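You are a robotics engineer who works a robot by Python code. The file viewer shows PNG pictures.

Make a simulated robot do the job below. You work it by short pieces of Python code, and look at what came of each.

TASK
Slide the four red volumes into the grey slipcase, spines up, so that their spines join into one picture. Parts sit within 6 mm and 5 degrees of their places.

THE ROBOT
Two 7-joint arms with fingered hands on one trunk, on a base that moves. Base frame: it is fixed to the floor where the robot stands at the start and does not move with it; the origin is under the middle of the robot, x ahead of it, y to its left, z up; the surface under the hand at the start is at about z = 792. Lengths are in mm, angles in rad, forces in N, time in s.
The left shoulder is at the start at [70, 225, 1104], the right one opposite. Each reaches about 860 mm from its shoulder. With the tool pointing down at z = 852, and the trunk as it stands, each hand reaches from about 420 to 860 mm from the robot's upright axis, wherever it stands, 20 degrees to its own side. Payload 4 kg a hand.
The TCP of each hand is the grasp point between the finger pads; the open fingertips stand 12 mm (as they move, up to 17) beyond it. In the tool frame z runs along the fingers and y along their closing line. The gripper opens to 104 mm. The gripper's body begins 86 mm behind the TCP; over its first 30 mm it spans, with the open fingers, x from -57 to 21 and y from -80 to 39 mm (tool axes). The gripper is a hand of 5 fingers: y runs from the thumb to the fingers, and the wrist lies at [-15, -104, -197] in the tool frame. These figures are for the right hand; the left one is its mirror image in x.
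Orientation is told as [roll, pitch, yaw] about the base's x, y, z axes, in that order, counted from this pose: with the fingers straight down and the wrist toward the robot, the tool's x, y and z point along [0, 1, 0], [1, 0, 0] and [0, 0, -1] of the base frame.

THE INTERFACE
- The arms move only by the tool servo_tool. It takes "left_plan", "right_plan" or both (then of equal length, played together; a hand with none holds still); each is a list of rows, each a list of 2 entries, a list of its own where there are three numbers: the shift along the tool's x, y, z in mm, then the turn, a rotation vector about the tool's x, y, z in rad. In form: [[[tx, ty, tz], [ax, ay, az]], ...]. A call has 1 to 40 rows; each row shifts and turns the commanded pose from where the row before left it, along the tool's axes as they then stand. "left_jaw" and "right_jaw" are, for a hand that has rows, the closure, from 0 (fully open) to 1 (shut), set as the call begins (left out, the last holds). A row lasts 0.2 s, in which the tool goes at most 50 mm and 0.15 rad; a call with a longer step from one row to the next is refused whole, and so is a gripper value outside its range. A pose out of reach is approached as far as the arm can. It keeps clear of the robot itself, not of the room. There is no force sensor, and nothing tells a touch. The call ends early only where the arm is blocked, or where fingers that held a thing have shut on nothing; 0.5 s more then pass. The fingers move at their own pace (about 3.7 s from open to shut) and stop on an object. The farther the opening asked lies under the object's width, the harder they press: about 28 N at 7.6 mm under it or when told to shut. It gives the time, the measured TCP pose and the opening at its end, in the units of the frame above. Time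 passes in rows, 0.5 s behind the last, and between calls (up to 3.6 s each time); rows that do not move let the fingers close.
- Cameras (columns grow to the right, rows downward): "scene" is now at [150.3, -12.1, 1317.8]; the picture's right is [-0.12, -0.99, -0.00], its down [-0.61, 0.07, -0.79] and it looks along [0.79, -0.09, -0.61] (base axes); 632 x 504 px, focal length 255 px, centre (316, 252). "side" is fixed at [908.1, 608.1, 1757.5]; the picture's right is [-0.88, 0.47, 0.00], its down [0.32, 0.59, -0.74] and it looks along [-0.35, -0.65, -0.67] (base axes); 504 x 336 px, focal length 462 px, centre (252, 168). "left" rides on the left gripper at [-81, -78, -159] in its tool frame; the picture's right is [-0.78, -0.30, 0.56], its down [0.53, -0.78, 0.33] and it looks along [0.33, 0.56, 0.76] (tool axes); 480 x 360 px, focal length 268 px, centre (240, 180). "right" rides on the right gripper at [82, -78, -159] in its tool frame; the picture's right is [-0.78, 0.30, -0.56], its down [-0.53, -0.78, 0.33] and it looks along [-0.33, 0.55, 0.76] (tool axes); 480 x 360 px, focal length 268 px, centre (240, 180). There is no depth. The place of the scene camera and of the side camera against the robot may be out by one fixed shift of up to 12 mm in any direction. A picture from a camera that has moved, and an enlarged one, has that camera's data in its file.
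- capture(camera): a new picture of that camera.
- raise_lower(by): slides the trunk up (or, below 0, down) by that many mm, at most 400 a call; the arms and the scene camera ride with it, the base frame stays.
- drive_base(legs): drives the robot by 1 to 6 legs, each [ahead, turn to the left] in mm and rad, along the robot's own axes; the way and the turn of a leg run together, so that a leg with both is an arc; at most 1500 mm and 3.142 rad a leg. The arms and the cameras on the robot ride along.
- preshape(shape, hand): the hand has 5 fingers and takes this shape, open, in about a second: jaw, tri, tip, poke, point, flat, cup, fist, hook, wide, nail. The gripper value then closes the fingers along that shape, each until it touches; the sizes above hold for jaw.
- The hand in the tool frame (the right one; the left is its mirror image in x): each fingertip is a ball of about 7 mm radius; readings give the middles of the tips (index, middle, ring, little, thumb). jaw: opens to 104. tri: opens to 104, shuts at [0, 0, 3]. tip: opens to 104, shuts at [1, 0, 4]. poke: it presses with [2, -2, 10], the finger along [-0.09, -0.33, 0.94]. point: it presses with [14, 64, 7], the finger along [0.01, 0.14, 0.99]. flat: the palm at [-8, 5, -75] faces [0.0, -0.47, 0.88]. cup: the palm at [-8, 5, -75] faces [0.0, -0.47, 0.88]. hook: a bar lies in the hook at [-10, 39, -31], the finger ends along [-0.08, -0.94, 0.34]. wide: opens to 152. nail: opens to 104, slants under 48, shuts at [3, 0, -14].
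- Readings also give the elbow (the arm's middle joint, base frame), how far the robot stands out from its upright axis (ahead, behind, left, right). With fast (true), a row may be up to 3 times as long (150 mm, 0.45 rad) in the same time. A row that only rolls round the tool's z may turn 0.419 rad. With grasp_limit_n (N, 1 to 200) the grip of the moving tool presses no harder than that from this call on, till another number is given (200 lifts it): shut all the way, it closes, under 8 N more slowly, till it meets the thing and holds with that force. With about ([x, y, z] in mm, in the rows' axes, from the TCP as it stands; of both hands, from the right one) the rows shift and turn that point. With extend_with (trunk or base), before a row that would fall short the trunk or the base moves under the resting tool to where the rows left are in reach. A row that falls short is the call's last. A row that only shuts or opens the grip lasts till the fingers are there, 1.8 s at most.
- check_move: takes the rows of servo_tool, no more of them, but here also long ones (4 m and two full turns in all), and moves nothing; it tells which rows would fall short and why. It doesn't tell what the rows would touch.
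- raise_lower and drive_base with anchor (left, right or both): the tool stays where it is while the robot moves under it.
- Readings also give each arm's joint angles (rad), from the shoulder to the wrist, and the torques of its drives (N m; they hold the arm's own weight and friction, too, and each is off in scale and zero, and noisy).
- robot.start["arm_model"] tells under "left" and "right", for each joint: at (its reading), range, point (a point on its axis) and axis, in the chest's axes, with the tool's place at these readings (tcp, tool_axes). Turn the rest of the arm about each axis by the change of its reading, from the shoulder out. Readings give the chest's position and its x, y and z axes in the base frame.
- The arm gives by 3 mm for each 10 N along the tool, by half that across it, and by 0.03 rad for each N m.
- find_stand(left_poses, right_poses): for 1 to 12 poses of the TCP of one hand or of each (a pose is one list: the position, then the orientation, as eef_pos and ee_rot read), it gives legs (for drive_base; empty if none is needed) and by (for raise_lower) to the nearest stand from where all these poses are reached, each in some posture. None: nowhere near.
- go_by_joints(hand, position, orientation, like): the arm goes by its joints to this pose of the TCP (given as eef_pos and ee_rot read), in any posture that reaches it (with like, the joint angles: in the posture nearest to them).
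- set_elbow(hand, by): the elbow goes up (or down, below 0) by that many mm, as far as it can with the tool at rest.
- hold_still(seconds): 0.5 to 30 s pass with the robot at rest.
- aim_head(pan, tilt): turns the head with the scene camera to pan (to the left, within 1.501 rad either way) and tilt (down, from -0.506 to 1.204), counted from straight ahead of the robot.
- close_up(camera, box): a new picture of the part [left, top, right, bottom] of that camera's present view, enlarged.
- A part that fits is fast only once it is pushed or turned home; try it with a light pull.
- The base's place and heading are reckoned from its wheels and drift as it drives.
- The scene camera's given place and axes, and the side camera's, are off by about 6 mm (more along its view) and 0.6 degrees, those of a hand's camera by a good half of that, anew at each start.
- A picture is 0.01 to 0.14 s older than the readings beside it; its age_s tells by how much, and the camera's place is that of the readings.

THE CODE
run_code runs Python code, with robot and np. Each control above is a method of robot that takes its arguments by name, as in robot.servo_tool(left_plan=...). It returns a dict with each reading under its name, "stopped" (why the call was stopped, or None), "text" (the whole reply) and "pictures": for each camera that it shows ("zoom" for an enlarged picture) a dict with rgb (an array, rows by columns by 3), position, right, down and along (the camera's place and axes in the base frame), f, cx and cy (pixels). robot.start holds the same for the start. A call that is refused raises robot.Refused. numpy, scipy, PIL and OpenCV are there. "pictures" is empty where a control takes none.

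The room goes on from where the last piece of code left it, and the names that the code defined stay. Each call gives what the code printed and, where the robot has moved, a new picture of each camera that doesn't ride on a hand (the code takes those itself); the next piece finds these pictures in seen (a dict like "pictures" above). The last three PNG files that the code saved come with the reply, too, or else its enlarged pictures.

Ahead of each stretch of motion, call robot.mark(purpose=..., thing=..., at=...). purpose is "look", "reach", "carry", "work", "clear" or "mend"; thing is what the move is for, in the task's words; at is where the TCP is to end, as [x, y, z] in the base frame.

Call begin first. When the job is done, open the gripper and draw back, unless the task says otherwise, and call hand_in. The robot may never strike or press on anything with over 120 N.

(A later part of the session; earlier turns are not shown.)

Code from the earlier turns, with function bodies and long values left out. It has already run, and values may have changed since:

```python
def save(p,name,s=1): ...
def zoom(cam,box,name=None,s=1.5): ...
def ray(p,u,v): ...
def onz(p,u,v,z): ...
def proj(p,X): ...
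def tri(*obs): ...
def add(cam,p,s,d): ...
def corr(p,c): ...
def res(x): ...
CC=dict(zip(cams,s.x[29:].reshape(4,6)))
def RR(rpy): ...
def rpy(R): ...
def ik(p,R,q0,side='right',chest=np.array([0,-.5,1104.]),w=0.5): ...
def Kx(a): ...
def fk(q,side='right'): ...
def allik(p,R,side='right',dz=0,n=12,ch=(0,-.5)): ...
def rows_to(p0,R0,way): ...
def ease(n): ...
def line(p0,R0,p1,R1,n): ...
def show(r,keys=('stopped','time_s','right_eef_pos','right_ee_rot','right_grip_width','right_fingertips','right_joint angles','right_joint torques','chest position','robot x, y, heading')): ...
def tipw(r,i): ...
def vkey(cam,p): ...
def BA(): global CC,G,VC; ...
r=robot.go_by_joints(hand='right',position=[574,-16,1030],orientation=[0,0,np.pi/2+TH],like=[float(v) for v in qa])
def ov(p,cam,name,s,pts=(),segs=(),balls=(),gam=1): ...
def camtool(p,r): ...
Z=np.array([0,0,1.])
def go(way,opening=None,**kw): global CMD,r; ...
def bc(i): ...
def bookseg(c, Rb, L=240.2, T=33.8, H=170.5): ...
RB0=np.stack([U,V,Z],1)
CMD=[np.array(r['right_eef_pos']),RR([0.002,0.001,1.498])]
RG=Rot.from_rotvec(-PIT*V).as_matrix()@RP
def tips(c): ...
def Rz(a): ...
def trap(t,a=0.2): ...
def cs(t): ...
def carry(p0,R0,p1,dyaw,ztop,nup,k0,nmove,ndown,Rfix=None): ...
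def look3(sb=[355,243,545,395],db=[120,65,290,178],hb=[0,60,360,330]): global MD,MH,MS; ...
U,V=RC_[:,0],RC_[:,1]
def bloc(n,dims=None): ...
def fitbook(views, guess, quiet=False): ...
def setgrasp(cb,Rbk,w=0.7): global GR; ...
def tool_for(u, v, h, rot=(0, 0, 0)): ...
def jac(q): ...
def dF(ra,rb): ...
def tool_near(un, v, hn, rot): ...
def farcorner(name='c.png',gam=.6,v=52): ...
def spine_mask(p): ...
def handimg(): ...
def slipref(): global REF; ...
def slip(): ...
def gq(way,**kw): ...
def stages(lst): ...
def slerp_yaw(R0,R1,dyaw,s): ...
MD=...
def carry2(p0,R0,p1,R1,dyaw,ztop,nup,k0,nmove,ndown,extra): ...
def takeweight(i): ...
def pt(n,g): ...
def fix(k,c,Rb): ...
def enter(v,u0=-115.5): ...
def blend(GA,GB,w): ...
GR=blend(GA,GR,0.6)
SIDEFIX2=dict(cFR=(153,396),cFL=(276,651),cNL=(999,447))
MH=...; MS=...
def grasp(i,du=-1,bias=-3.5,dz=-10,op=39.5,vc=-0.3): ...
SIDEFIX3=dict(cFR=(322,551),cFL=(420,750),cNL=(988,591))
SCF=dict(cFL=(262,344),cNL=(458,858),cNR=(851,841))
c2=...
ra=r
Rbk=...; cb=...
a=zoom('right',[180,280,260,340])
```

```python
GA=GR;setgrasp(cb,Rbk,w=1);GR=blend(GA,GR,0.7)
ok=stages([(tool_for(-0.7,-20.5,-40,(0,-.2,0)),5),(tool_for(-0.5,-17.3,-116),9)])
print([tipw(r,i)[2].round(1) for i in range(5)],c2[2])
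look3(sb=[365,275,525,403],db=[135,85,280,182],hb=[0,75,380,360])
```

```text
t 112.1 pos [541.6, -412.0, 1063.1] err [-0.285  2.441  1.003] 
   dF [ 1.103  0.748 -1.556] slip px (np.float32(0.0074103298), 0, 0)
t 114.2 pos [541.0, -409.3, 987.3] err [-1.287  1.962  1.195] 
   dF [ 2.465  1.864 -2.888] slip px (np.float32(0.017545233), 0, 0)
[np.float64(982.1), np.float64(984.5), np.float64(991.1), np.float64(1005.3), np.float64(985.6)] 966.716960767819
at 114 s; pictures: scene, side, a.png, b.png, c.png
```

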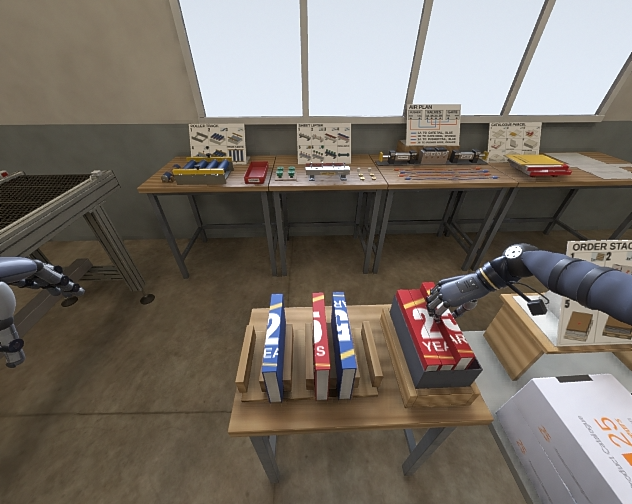

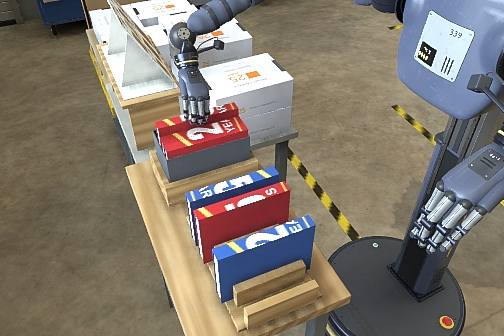

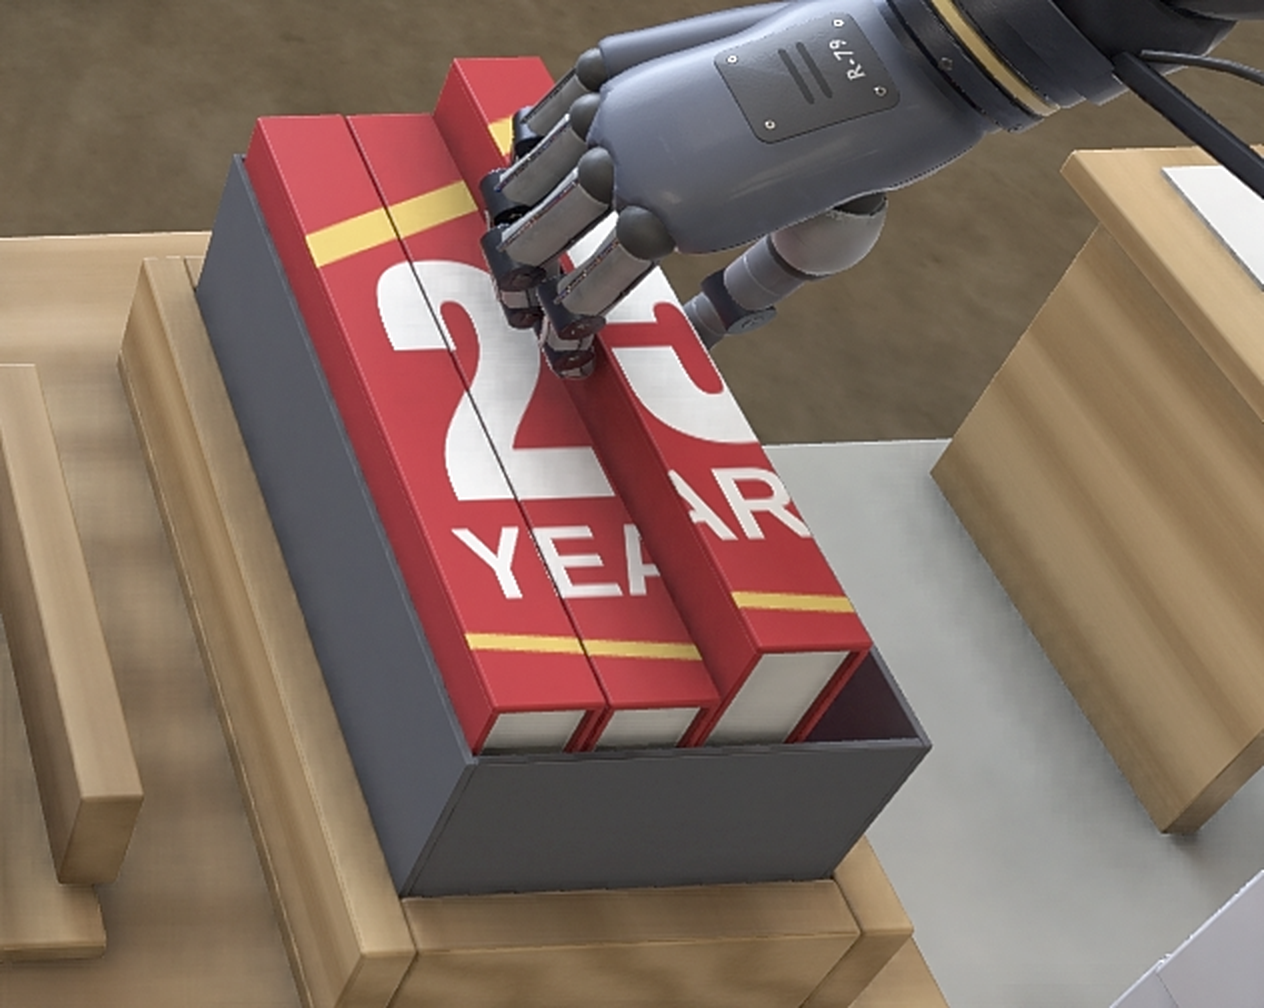

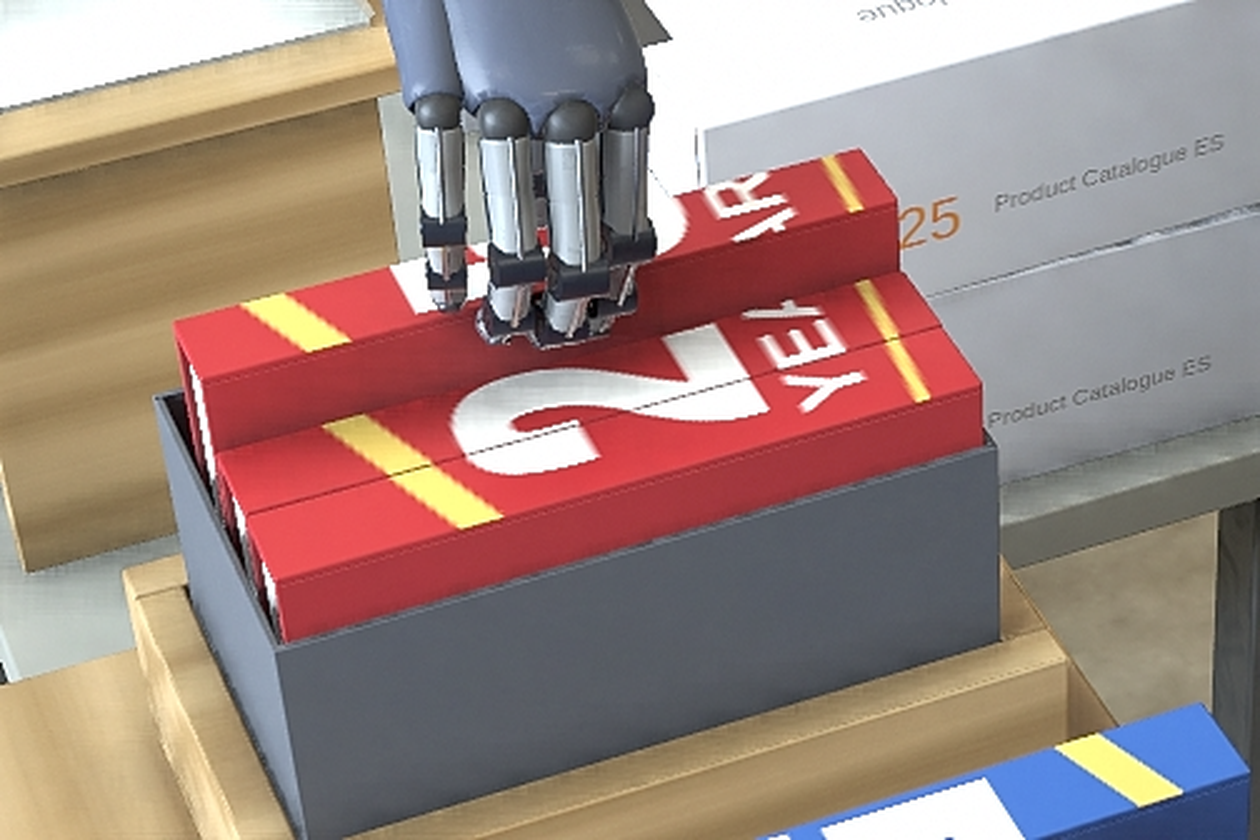

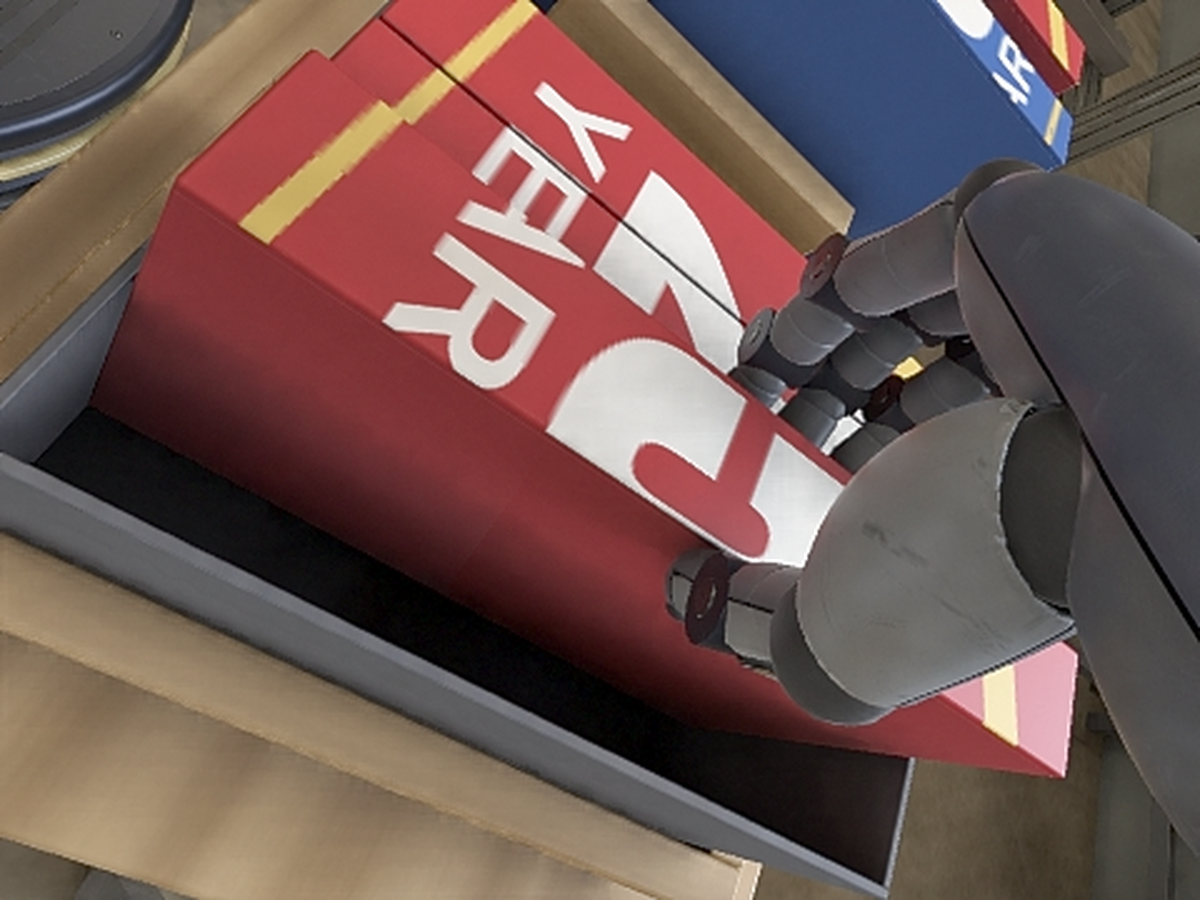

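```python
SCF2=dict(cFL=(233,155),cNL=(468,766),cNR=(933,745),p1FL=(257,118))
cb,Rbk=fitbook([('scene',MS,2,dict(FL=(454,59),FR=(541,56),NL=(760,650),NR=(874,646),**SCF2)),
('side',MD,2.5,dict(FR=(173,322),FL=(206,381),NR=(861,148),NL=(898,198),**SIDEFIX2)),
('right',MH,2.5,dict(NL=(314,49),NR=(174,181),NRb=(89,405),FR=(1065,779),FL=(1079,654),cFR=(887,900),p2NL=(378,17)))],[0,-17,55])
ra=r
gq(line(*CMD,*tool_for(-0.3,-15.3,-123.3,(1.2,0,0)),4));print(dF(ra,r),slip(),tipw(r,0))
look3(sb=[365,275,525,403],db=[135,85,280,182],hb=[0,75,380,360])
```

```text
rms 0.81 max 2.56 top centre [ -0.994 -17.644  54.625] [0.172 0.187 0.228] rot deg [ 0.228 -0.28  -0.012] [0.181 0.078 0.069] dims [240.229  33.723 170.618]
FLb [ 120.    -0.1 -115.3]
FRb [ 119.9  -33.9 -115.5]
NLb [-120.3   -0.1 -116.5]
NRb [-120.3  -33.8 -116.6]
FL [119.1  -0.8  55.3]
FR [119.1 -34.5  55.1]
NL [-121.1   -0.8   54.1]
NR [-121.1  -34.5   54. ]
t 115.3 pos [542.7, -407.4, 980.6] err [0.051 1.679 1.789] 
[ 0.506 -1.281 -0.17 ] (np.float32(0.020936042), -1, 0) [ 538.249 -387.17   976.112]
at 115 s; pictures: scene, side, a.png, b.png, c.png
```

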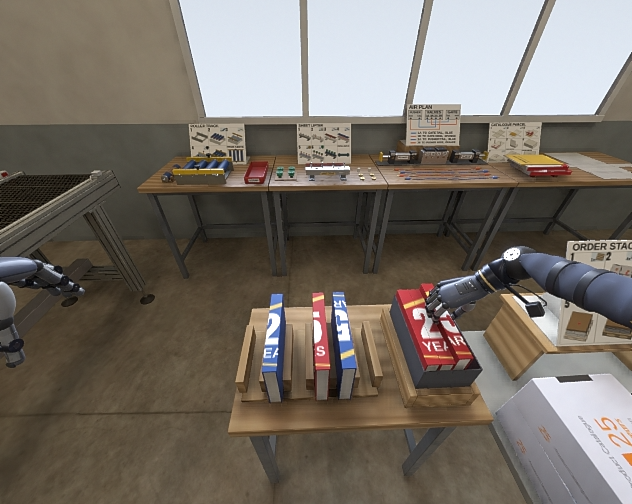

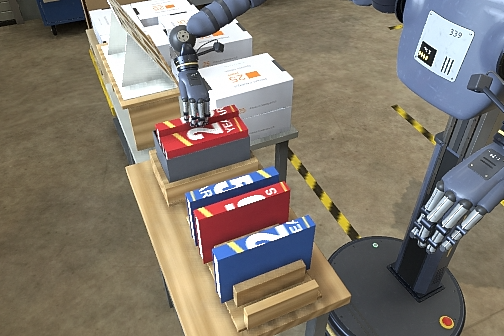

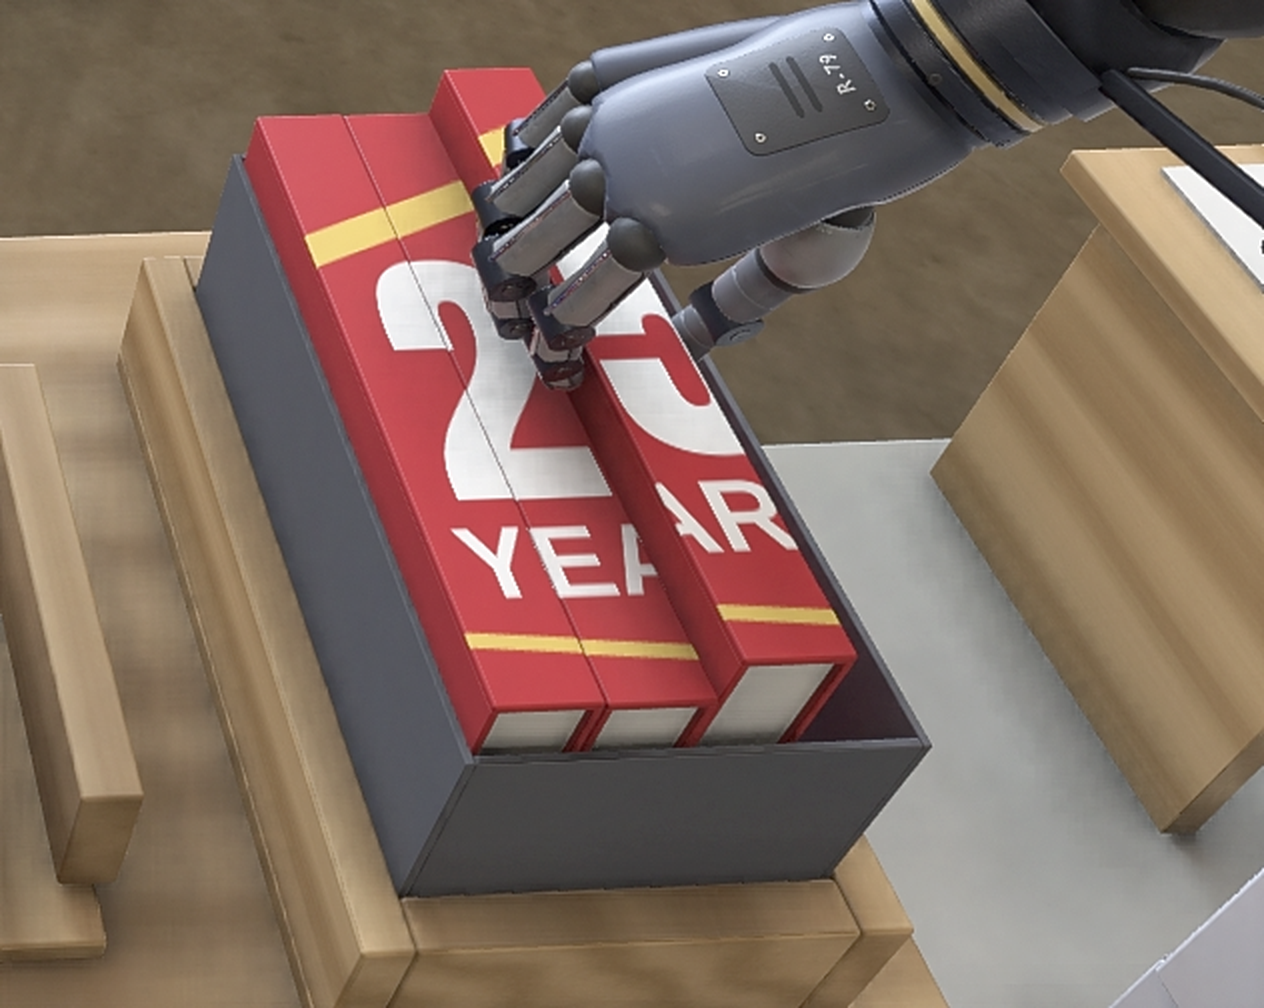

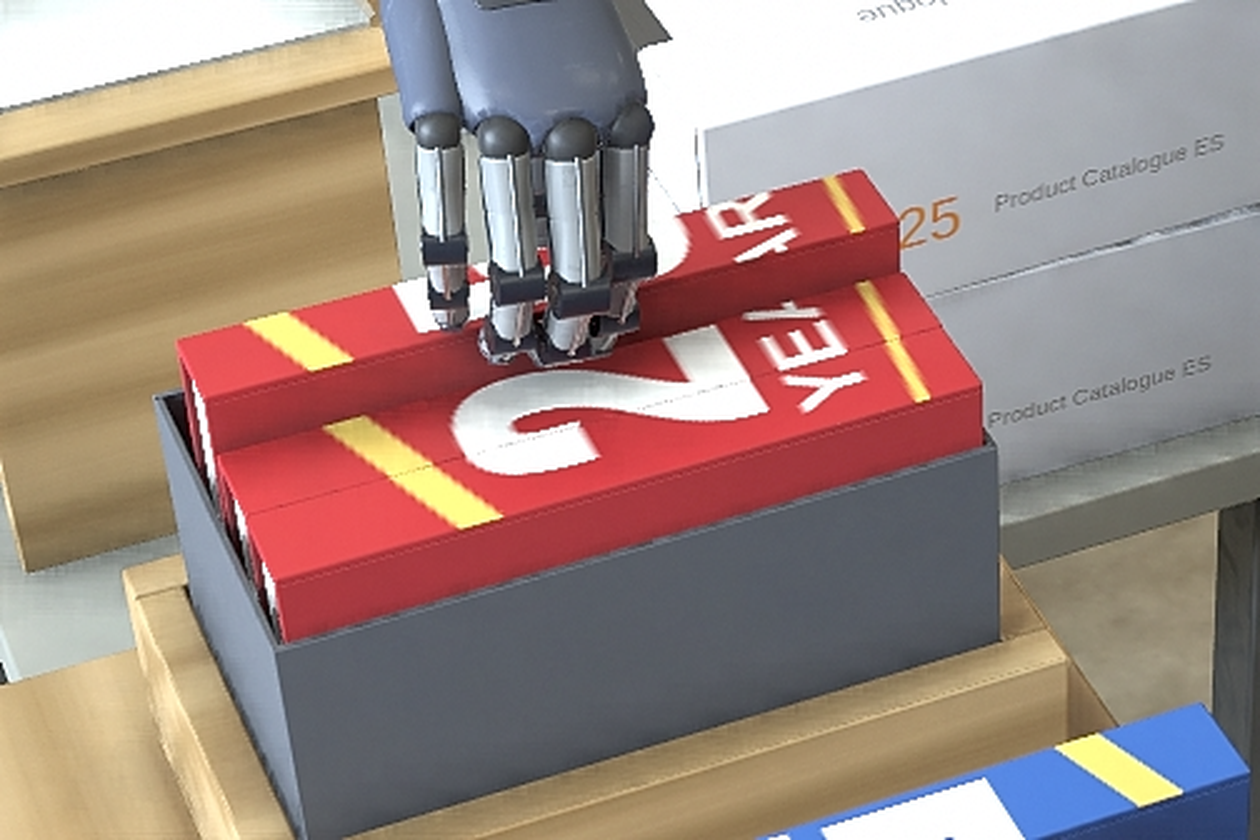

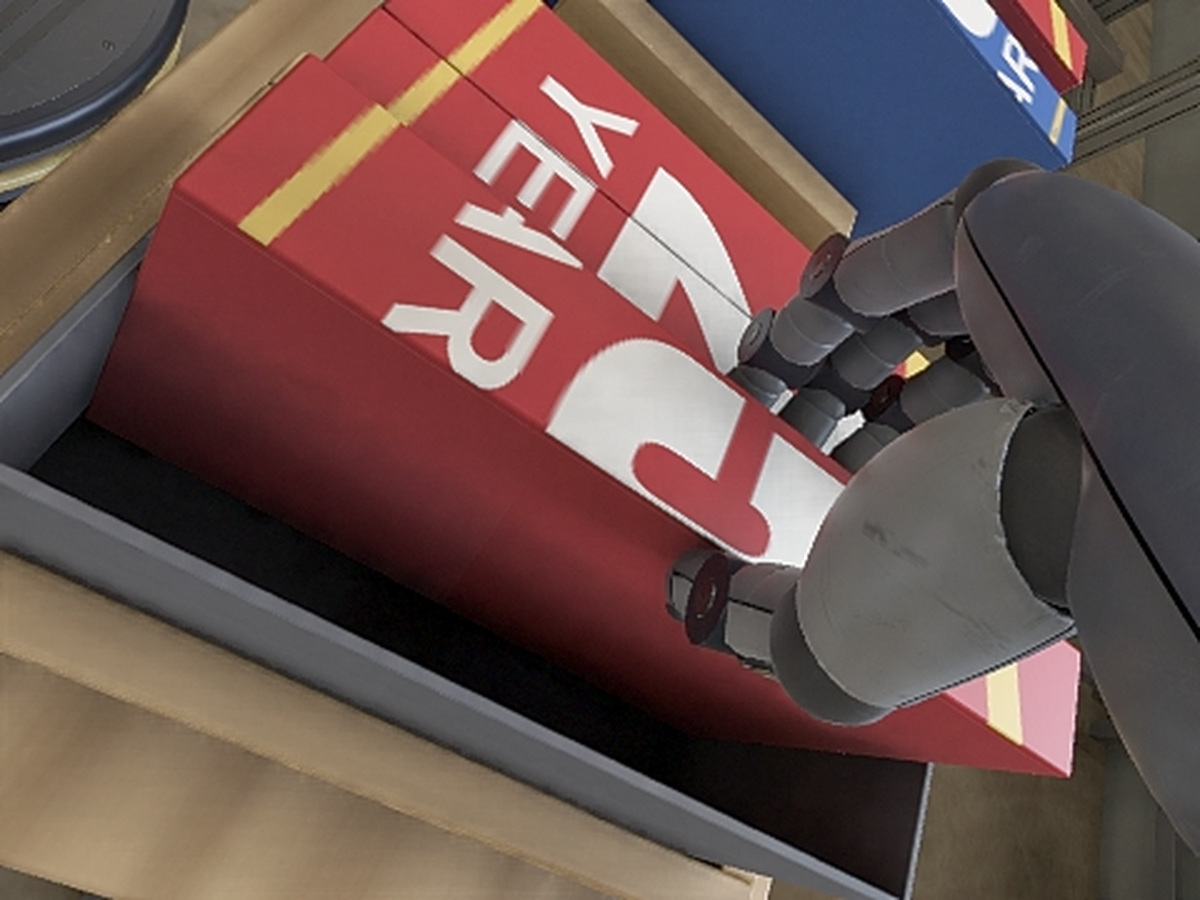

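```python
robot.mark(purpose='clear',thing='red volume with AR',at=[float(v) for v in CMD[0]+35*Z])
gq([(CMD[0]-0.7*V-0.8*Z,CMD[1])]*3,opening=43);print(r['right_grip_width'])
look3(sb=[365,275,525,403],db=[135,85,280,182],hb=[0,75,380,360])
```

```text
t 117.1 pos [542.2, -408.2, 979.4] err [-0.398  1.577  1.389] 
42.9
at 117 s; pictures: scene, side, a.png, b.png, c.png
```

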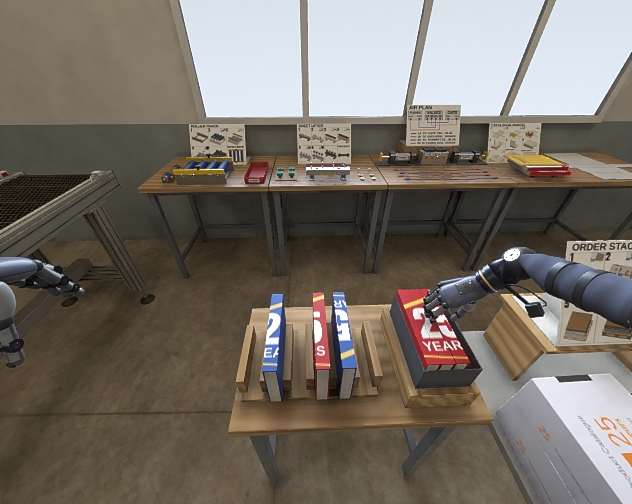

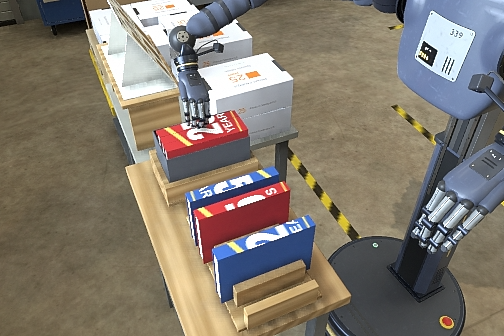

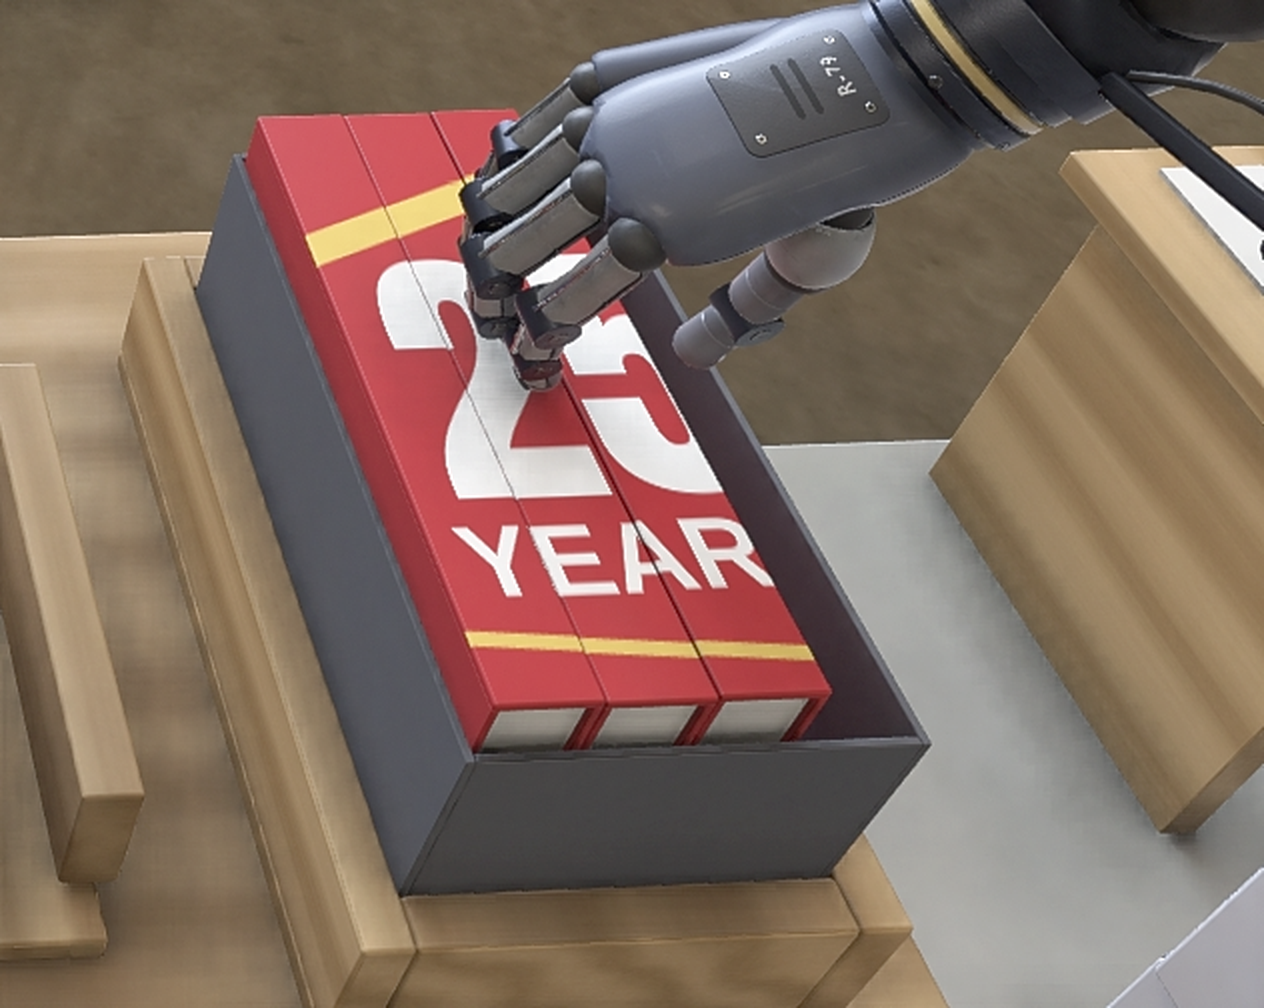

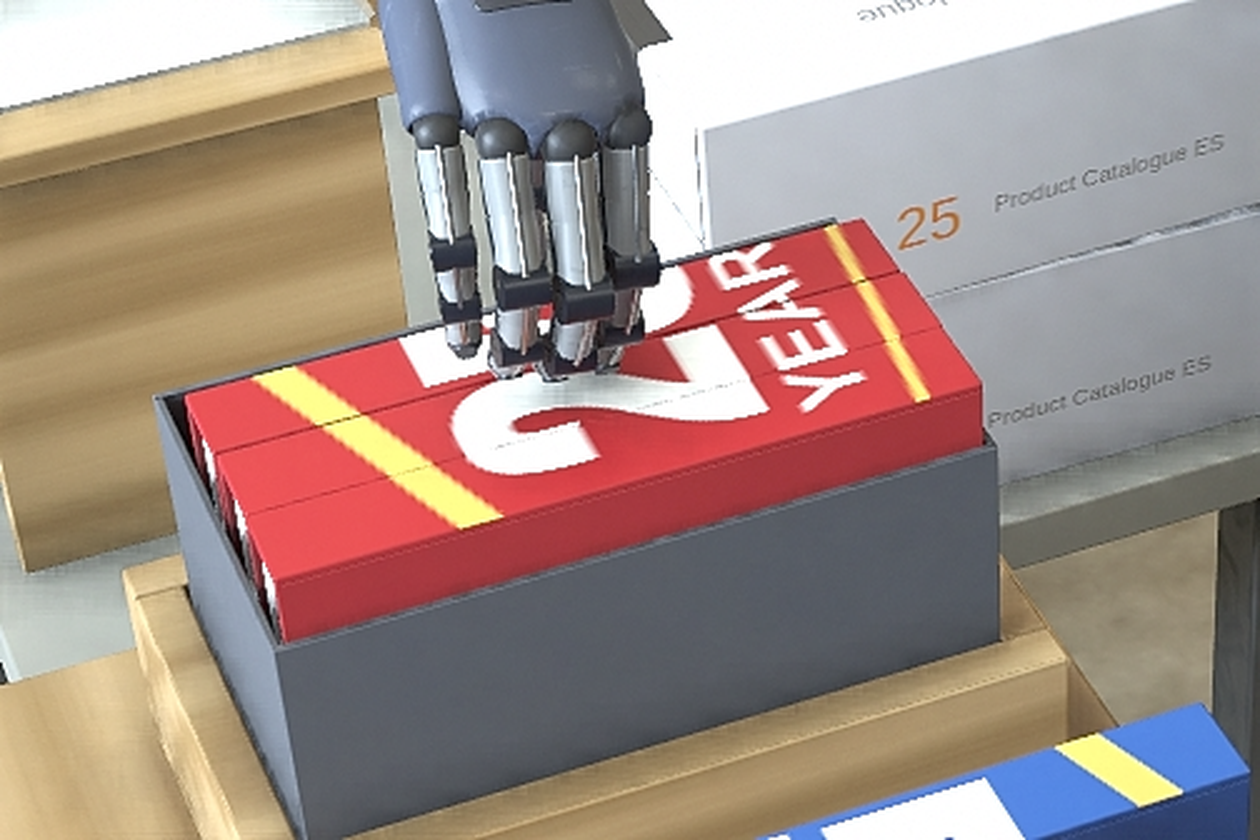

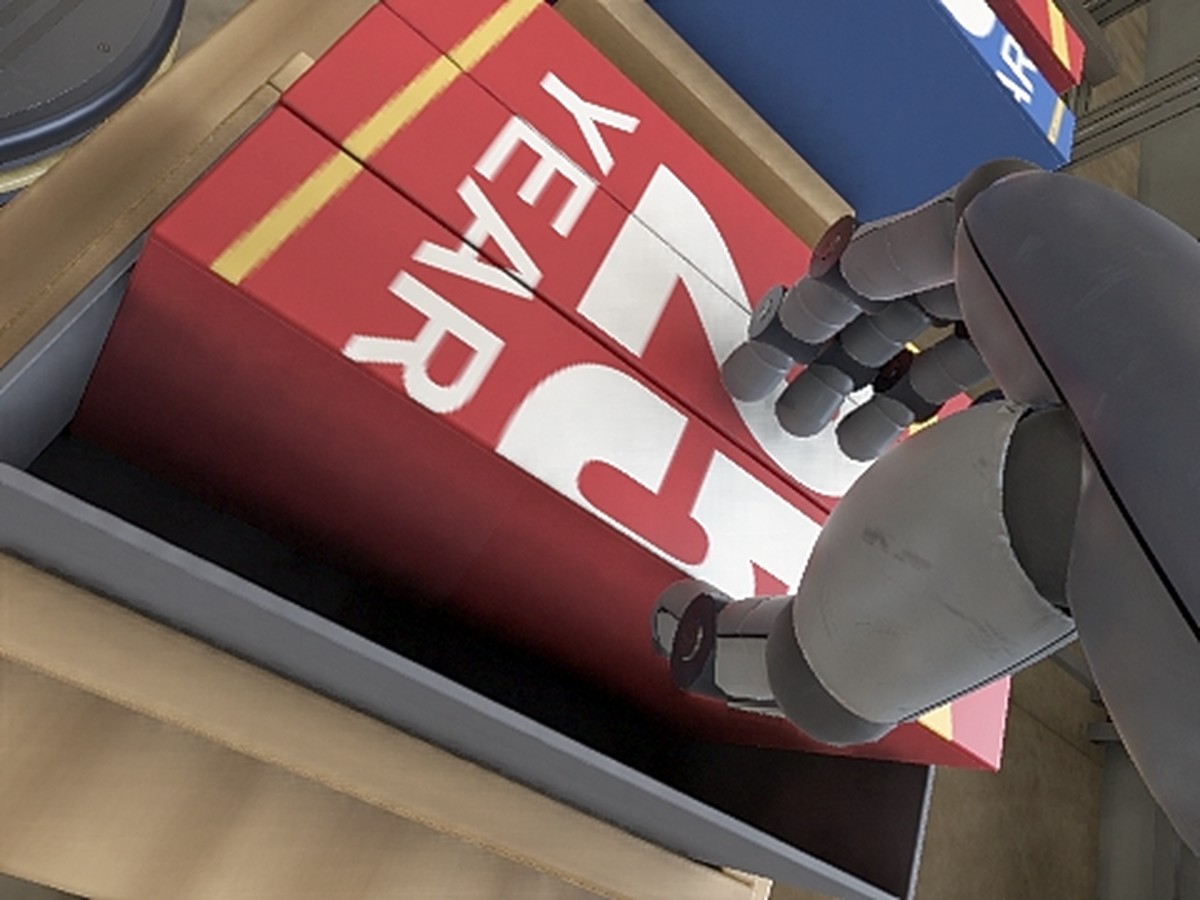

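```python
c3,R3b=fitbook([('scene',MS,2,dict(FL=(432,112),FR=(516,109),NL=(720,696),NR=(832,692),cFL=(232,155),cNL=(467,765),cNR=(932,744))),
('side',MD,2.5,dict(FR=(184,395),FL=(215,452),NR=(862,217),NL=(899,270),cFR=(153,395),cFL=(276,651),cNL=(999,446))),
('right',MH,2.5,dict(NL=(279,104),NR=(149,234),FR=(999,772),cFR=(912,909)))],[0,-17,25]);fix(3,c3,R3b)
a=zoom('scene',[400,320,505,404]);ov(a,'scene','b.png',2,gam=.7);Sg=a
t4=bc(4)-1.5*U-1*V-9*Z
way=carry2(*CMD,t4+28*Z,RG,0,1005,4,1,12,5,1)
c=robot.check_move(right_plan=rows_to(*CMD,way+[(t4,RG),(t4+200*Z,RG)]));print(c['text'][:200])
if c['text'].startswith('every'):
    robot.mark(purpose='reach',thing='red volume with S (last of the picture)',at=[float(v) for v in t4])
    go(way);tips(bc(4))
    MH=zoom('right',[0,60,360,330]);ov(MH,'right','c.png',2.5,gam=.75,segs=bookseg(bc(4),RB0))
```

```text
rms 0.76 max 1.87 top centre [  0.188 -17.179  25.679] [0.209 0.242 0.307] rot deg [ 0.391  0.02  -0.183] [0.524 0.103 0.086] dims [240.248  34.112 170.623]
FLb [ 120.3    0.7 -144.9]
FRb [ 120.2  -33.5 -145.1]
NLb [-119.9    1.4 -144.8]
NRb [-120.   -32.7 -145. ]
FL [120.4  -0.5  25.8]
FR [120.3 -34.6  25.5]
NL [-119.9    0.3   25.8]
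NR [-120.   -33.8   25.6]
every row is in reach
right fingertips at the last pose, as now bent (base frame): [[565.0, -51.0, 1150.0], [582.0, -52.0, 1152.0], [597.0, -52.0, 1157.0], [612.0, -51.0, 1171.0], [566.0, -109.0, 1152
stopped None
time_s 120.3
right_eef_pos [568.3, -79.9, 983.1]
right_ee_rot [-0.101, 0.003, 1.493]
right_grip_width 42.9
right_fingertips [[6.4, 28.4, 4.6], [-11.0, 28.3, 3.8], [-27.1, 28.4, 0.1], [-43.5, 31.7, -12.0], [-0.2, -30.1, 3.6]]
right_joint angles [1.454, 0.579, -1.866, 1.426, 1.995, -0.668, -0.955]
right_joint torques [21.87, 0.56, 6.34, 0.02, 0.29, 0.31, -0.12]
chest position [-0.3, -0.2, 1332.9]
robot x, y, heading [0.1, -0.9, -0.003]
err [0.05  1.349 0.892] [-2.71   3.936 -4.302]
0 -7.3 28.8 14.6
1 9.9 28.6 17.1
2 25.5 28.7 22.4
3 40.6 31.9 36.1
4 -1.1 -29.8 16.4
at 120 s; pictures: scene, side, b.png, c.png
```

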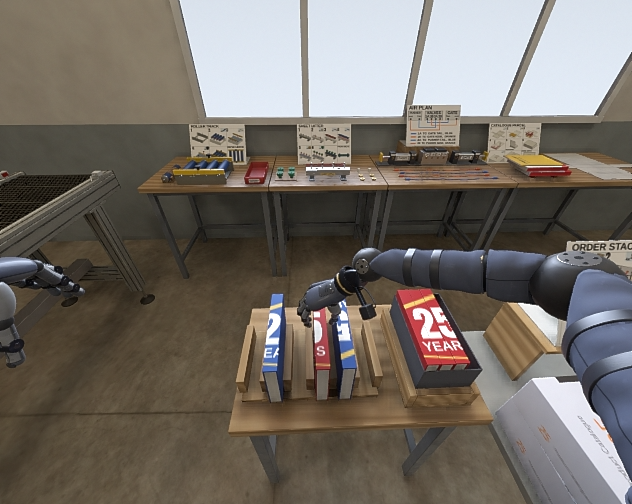

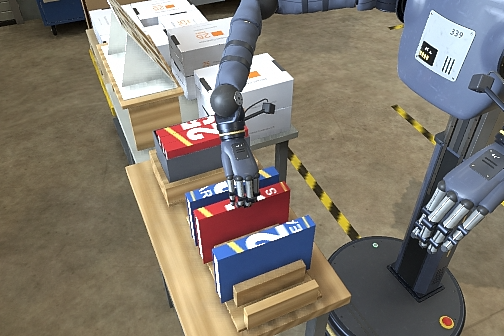

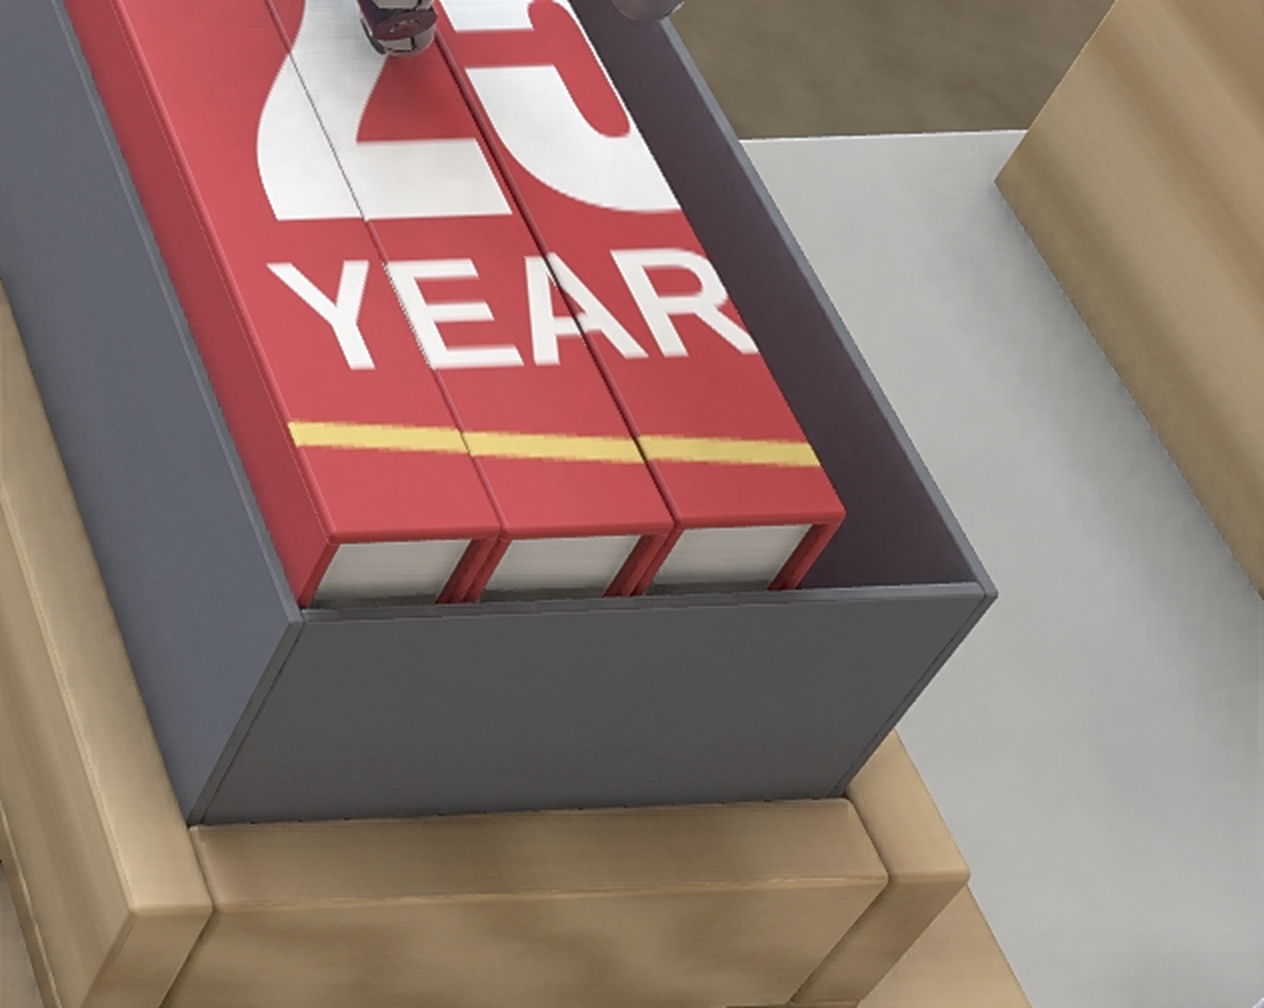

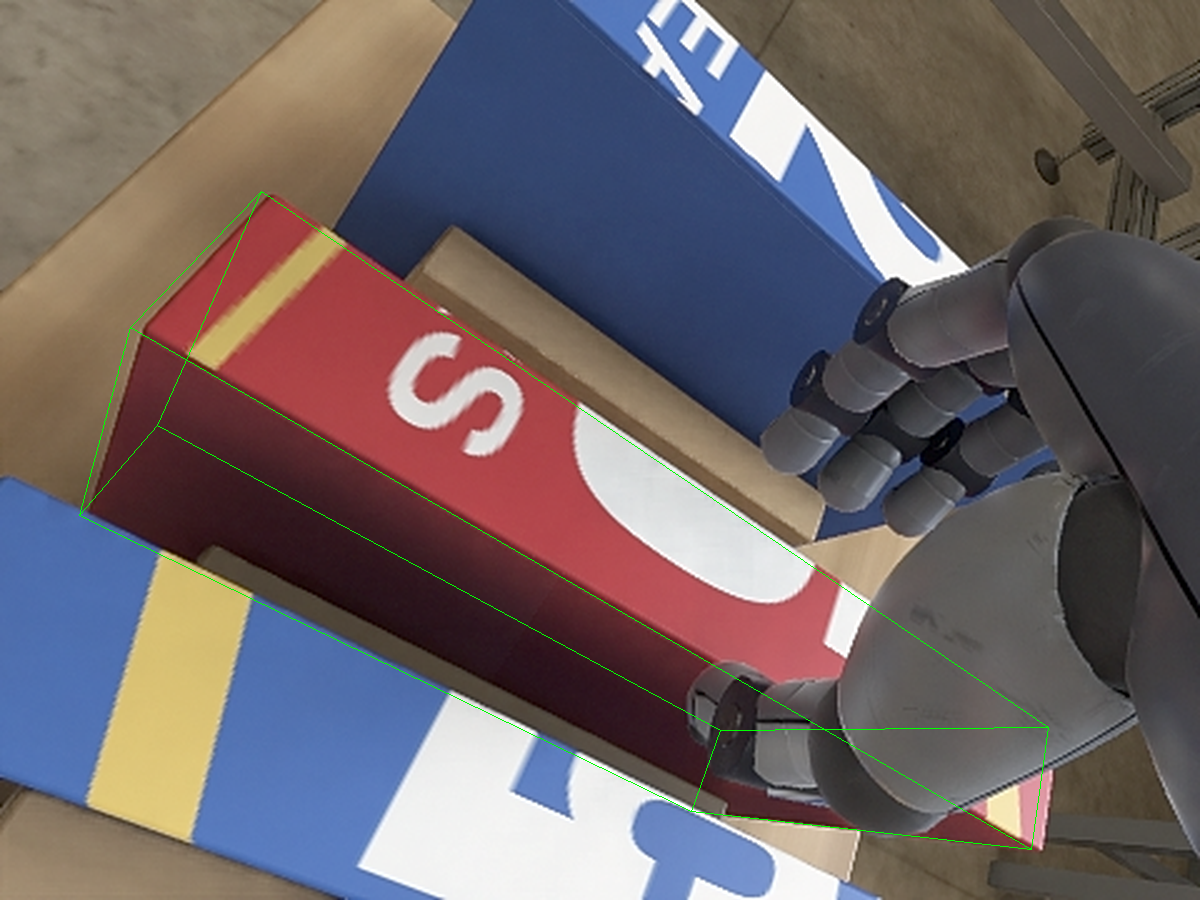

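```python
sc=corr(seen['scene'],CC['scene']);sdc=corr(seen['side'],CC['side'])
Xb,e=tri((sc,560,346),(sdc,177.5,87));print(Xb,e)
o,d=ray(sc,567,241)
for y in (Xb[1]+30,Xb[1],Xb[1]-30): print(o+d*(y-o[1])/d[1])
if grasp(4,du=-0.5,bias=-0.8,dz=-9.5,op=None,vc=-0.8):
    robot.mark(purpose='carry',thing='red volume with S into the grey slipcase',at=[541,-445,980])
    print(takeweight(4))
```

```text
[ 482.729 -762.979  877.097] [3.5, 3.5]
[ 617.539 -732.979 1157.819]
[ 637.08  -762.979 1141.735]
[ 656.62  -792.979 1125.651]
t 121.7 pos [568.7, -79.9, 952.4] err [-0.562  1.223 -1.308] 
[-0.397 -0.279  1.106] 42.9
0 -6.9 28.8 -16.1
1 10.3 28.6 -13.6
2 25.9 28.7 -8.3
3 41.0 32.0 5.4
4 -0.7 -29.7 -14.3
t 124.1 pos [568.5, -80.1, 952.1] err [-0.762  1.023 -1.108] 
0 -7.8 20.9 -16.0
1 10.6 21.7 -14.4
2 26.6 20.9 -8.2
3 39.4 18.3 6.1
4 -1.0 -22.2 -13.3
25.1
t 126.0 pos [568.6, -80.1, 963.3] err [-0.662  1.023 -0.908] 
dF [ 0.141  0.315 -8.205] slip (np.float32(0.045225184), -1, -2) 24.4
True
at 126 s; pictures: scene, side, 247_zoom.png, 249_zoom.png
```

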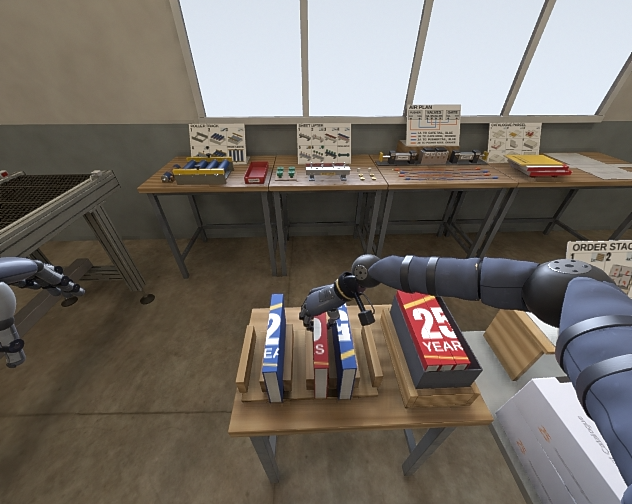

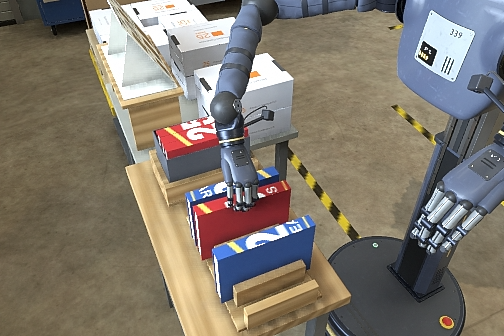

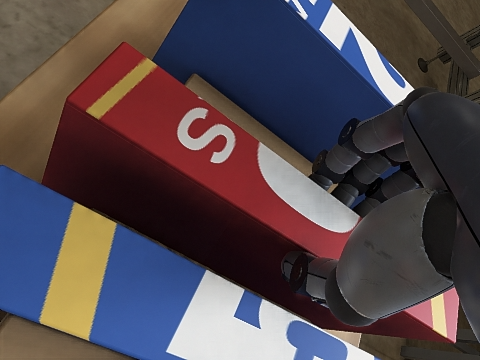

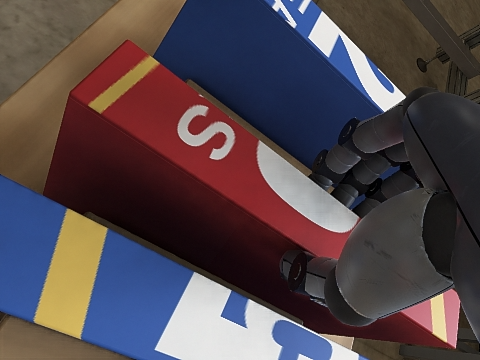

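```python
p1,R1=tool_near(-112,-58,6,(0,-4,1.2))
way=carry2(*CMD,p1,R1,0,1156,10,8,16,5,4)
c=robot.check_move(right_plan=rows_to(*CMD,way));print(c['text'][:200])
if c['text'].startswith('every'):
    go(way);look3(db=[105,45,297,173],hb=[0,75,380,360])
```

```text
every row is in reach
right fingertips at the last pose, as now bent (base frame): [[533.0, -427.0, 1111.0], [550.0, -427.0, 1114.0], [566.0, -428.0, 1121.0], [578.0, -432.0, 1135.0], [536.0, -470.0, 
stopped None
time_s 132.5
right_eef_pos [537.1, -447.3, 1116.7]
right_ee_rot [-0.172, 0.002, 1.514]
right_grip_width 23.7
right_fingertips [[6.9, 20.8, 4.1], [-11.6, 21.5, 4.4], [-27.6, 20.4, -0.1], [-42.3, 18.0, -13.0], [-0.3, -21.8, 3.1]]
right_joint angles [1.651, 1.218, -1.742, 1.22, 2.283, -1.339, -1.681]
right_joint torques [22.37, -0.96, 8.65, -0.47, 1.26, 0.06, -0.01]
chest position [1.1, -1.8, 1330.2]
robot x, y, heading [0.1, -0.9, -0.003]
err [-0.991  2.573  1.498] [-1.129  2.594 -3.864]
at 133 s; pictures: scene, side, a.png, b.png, c.png
```

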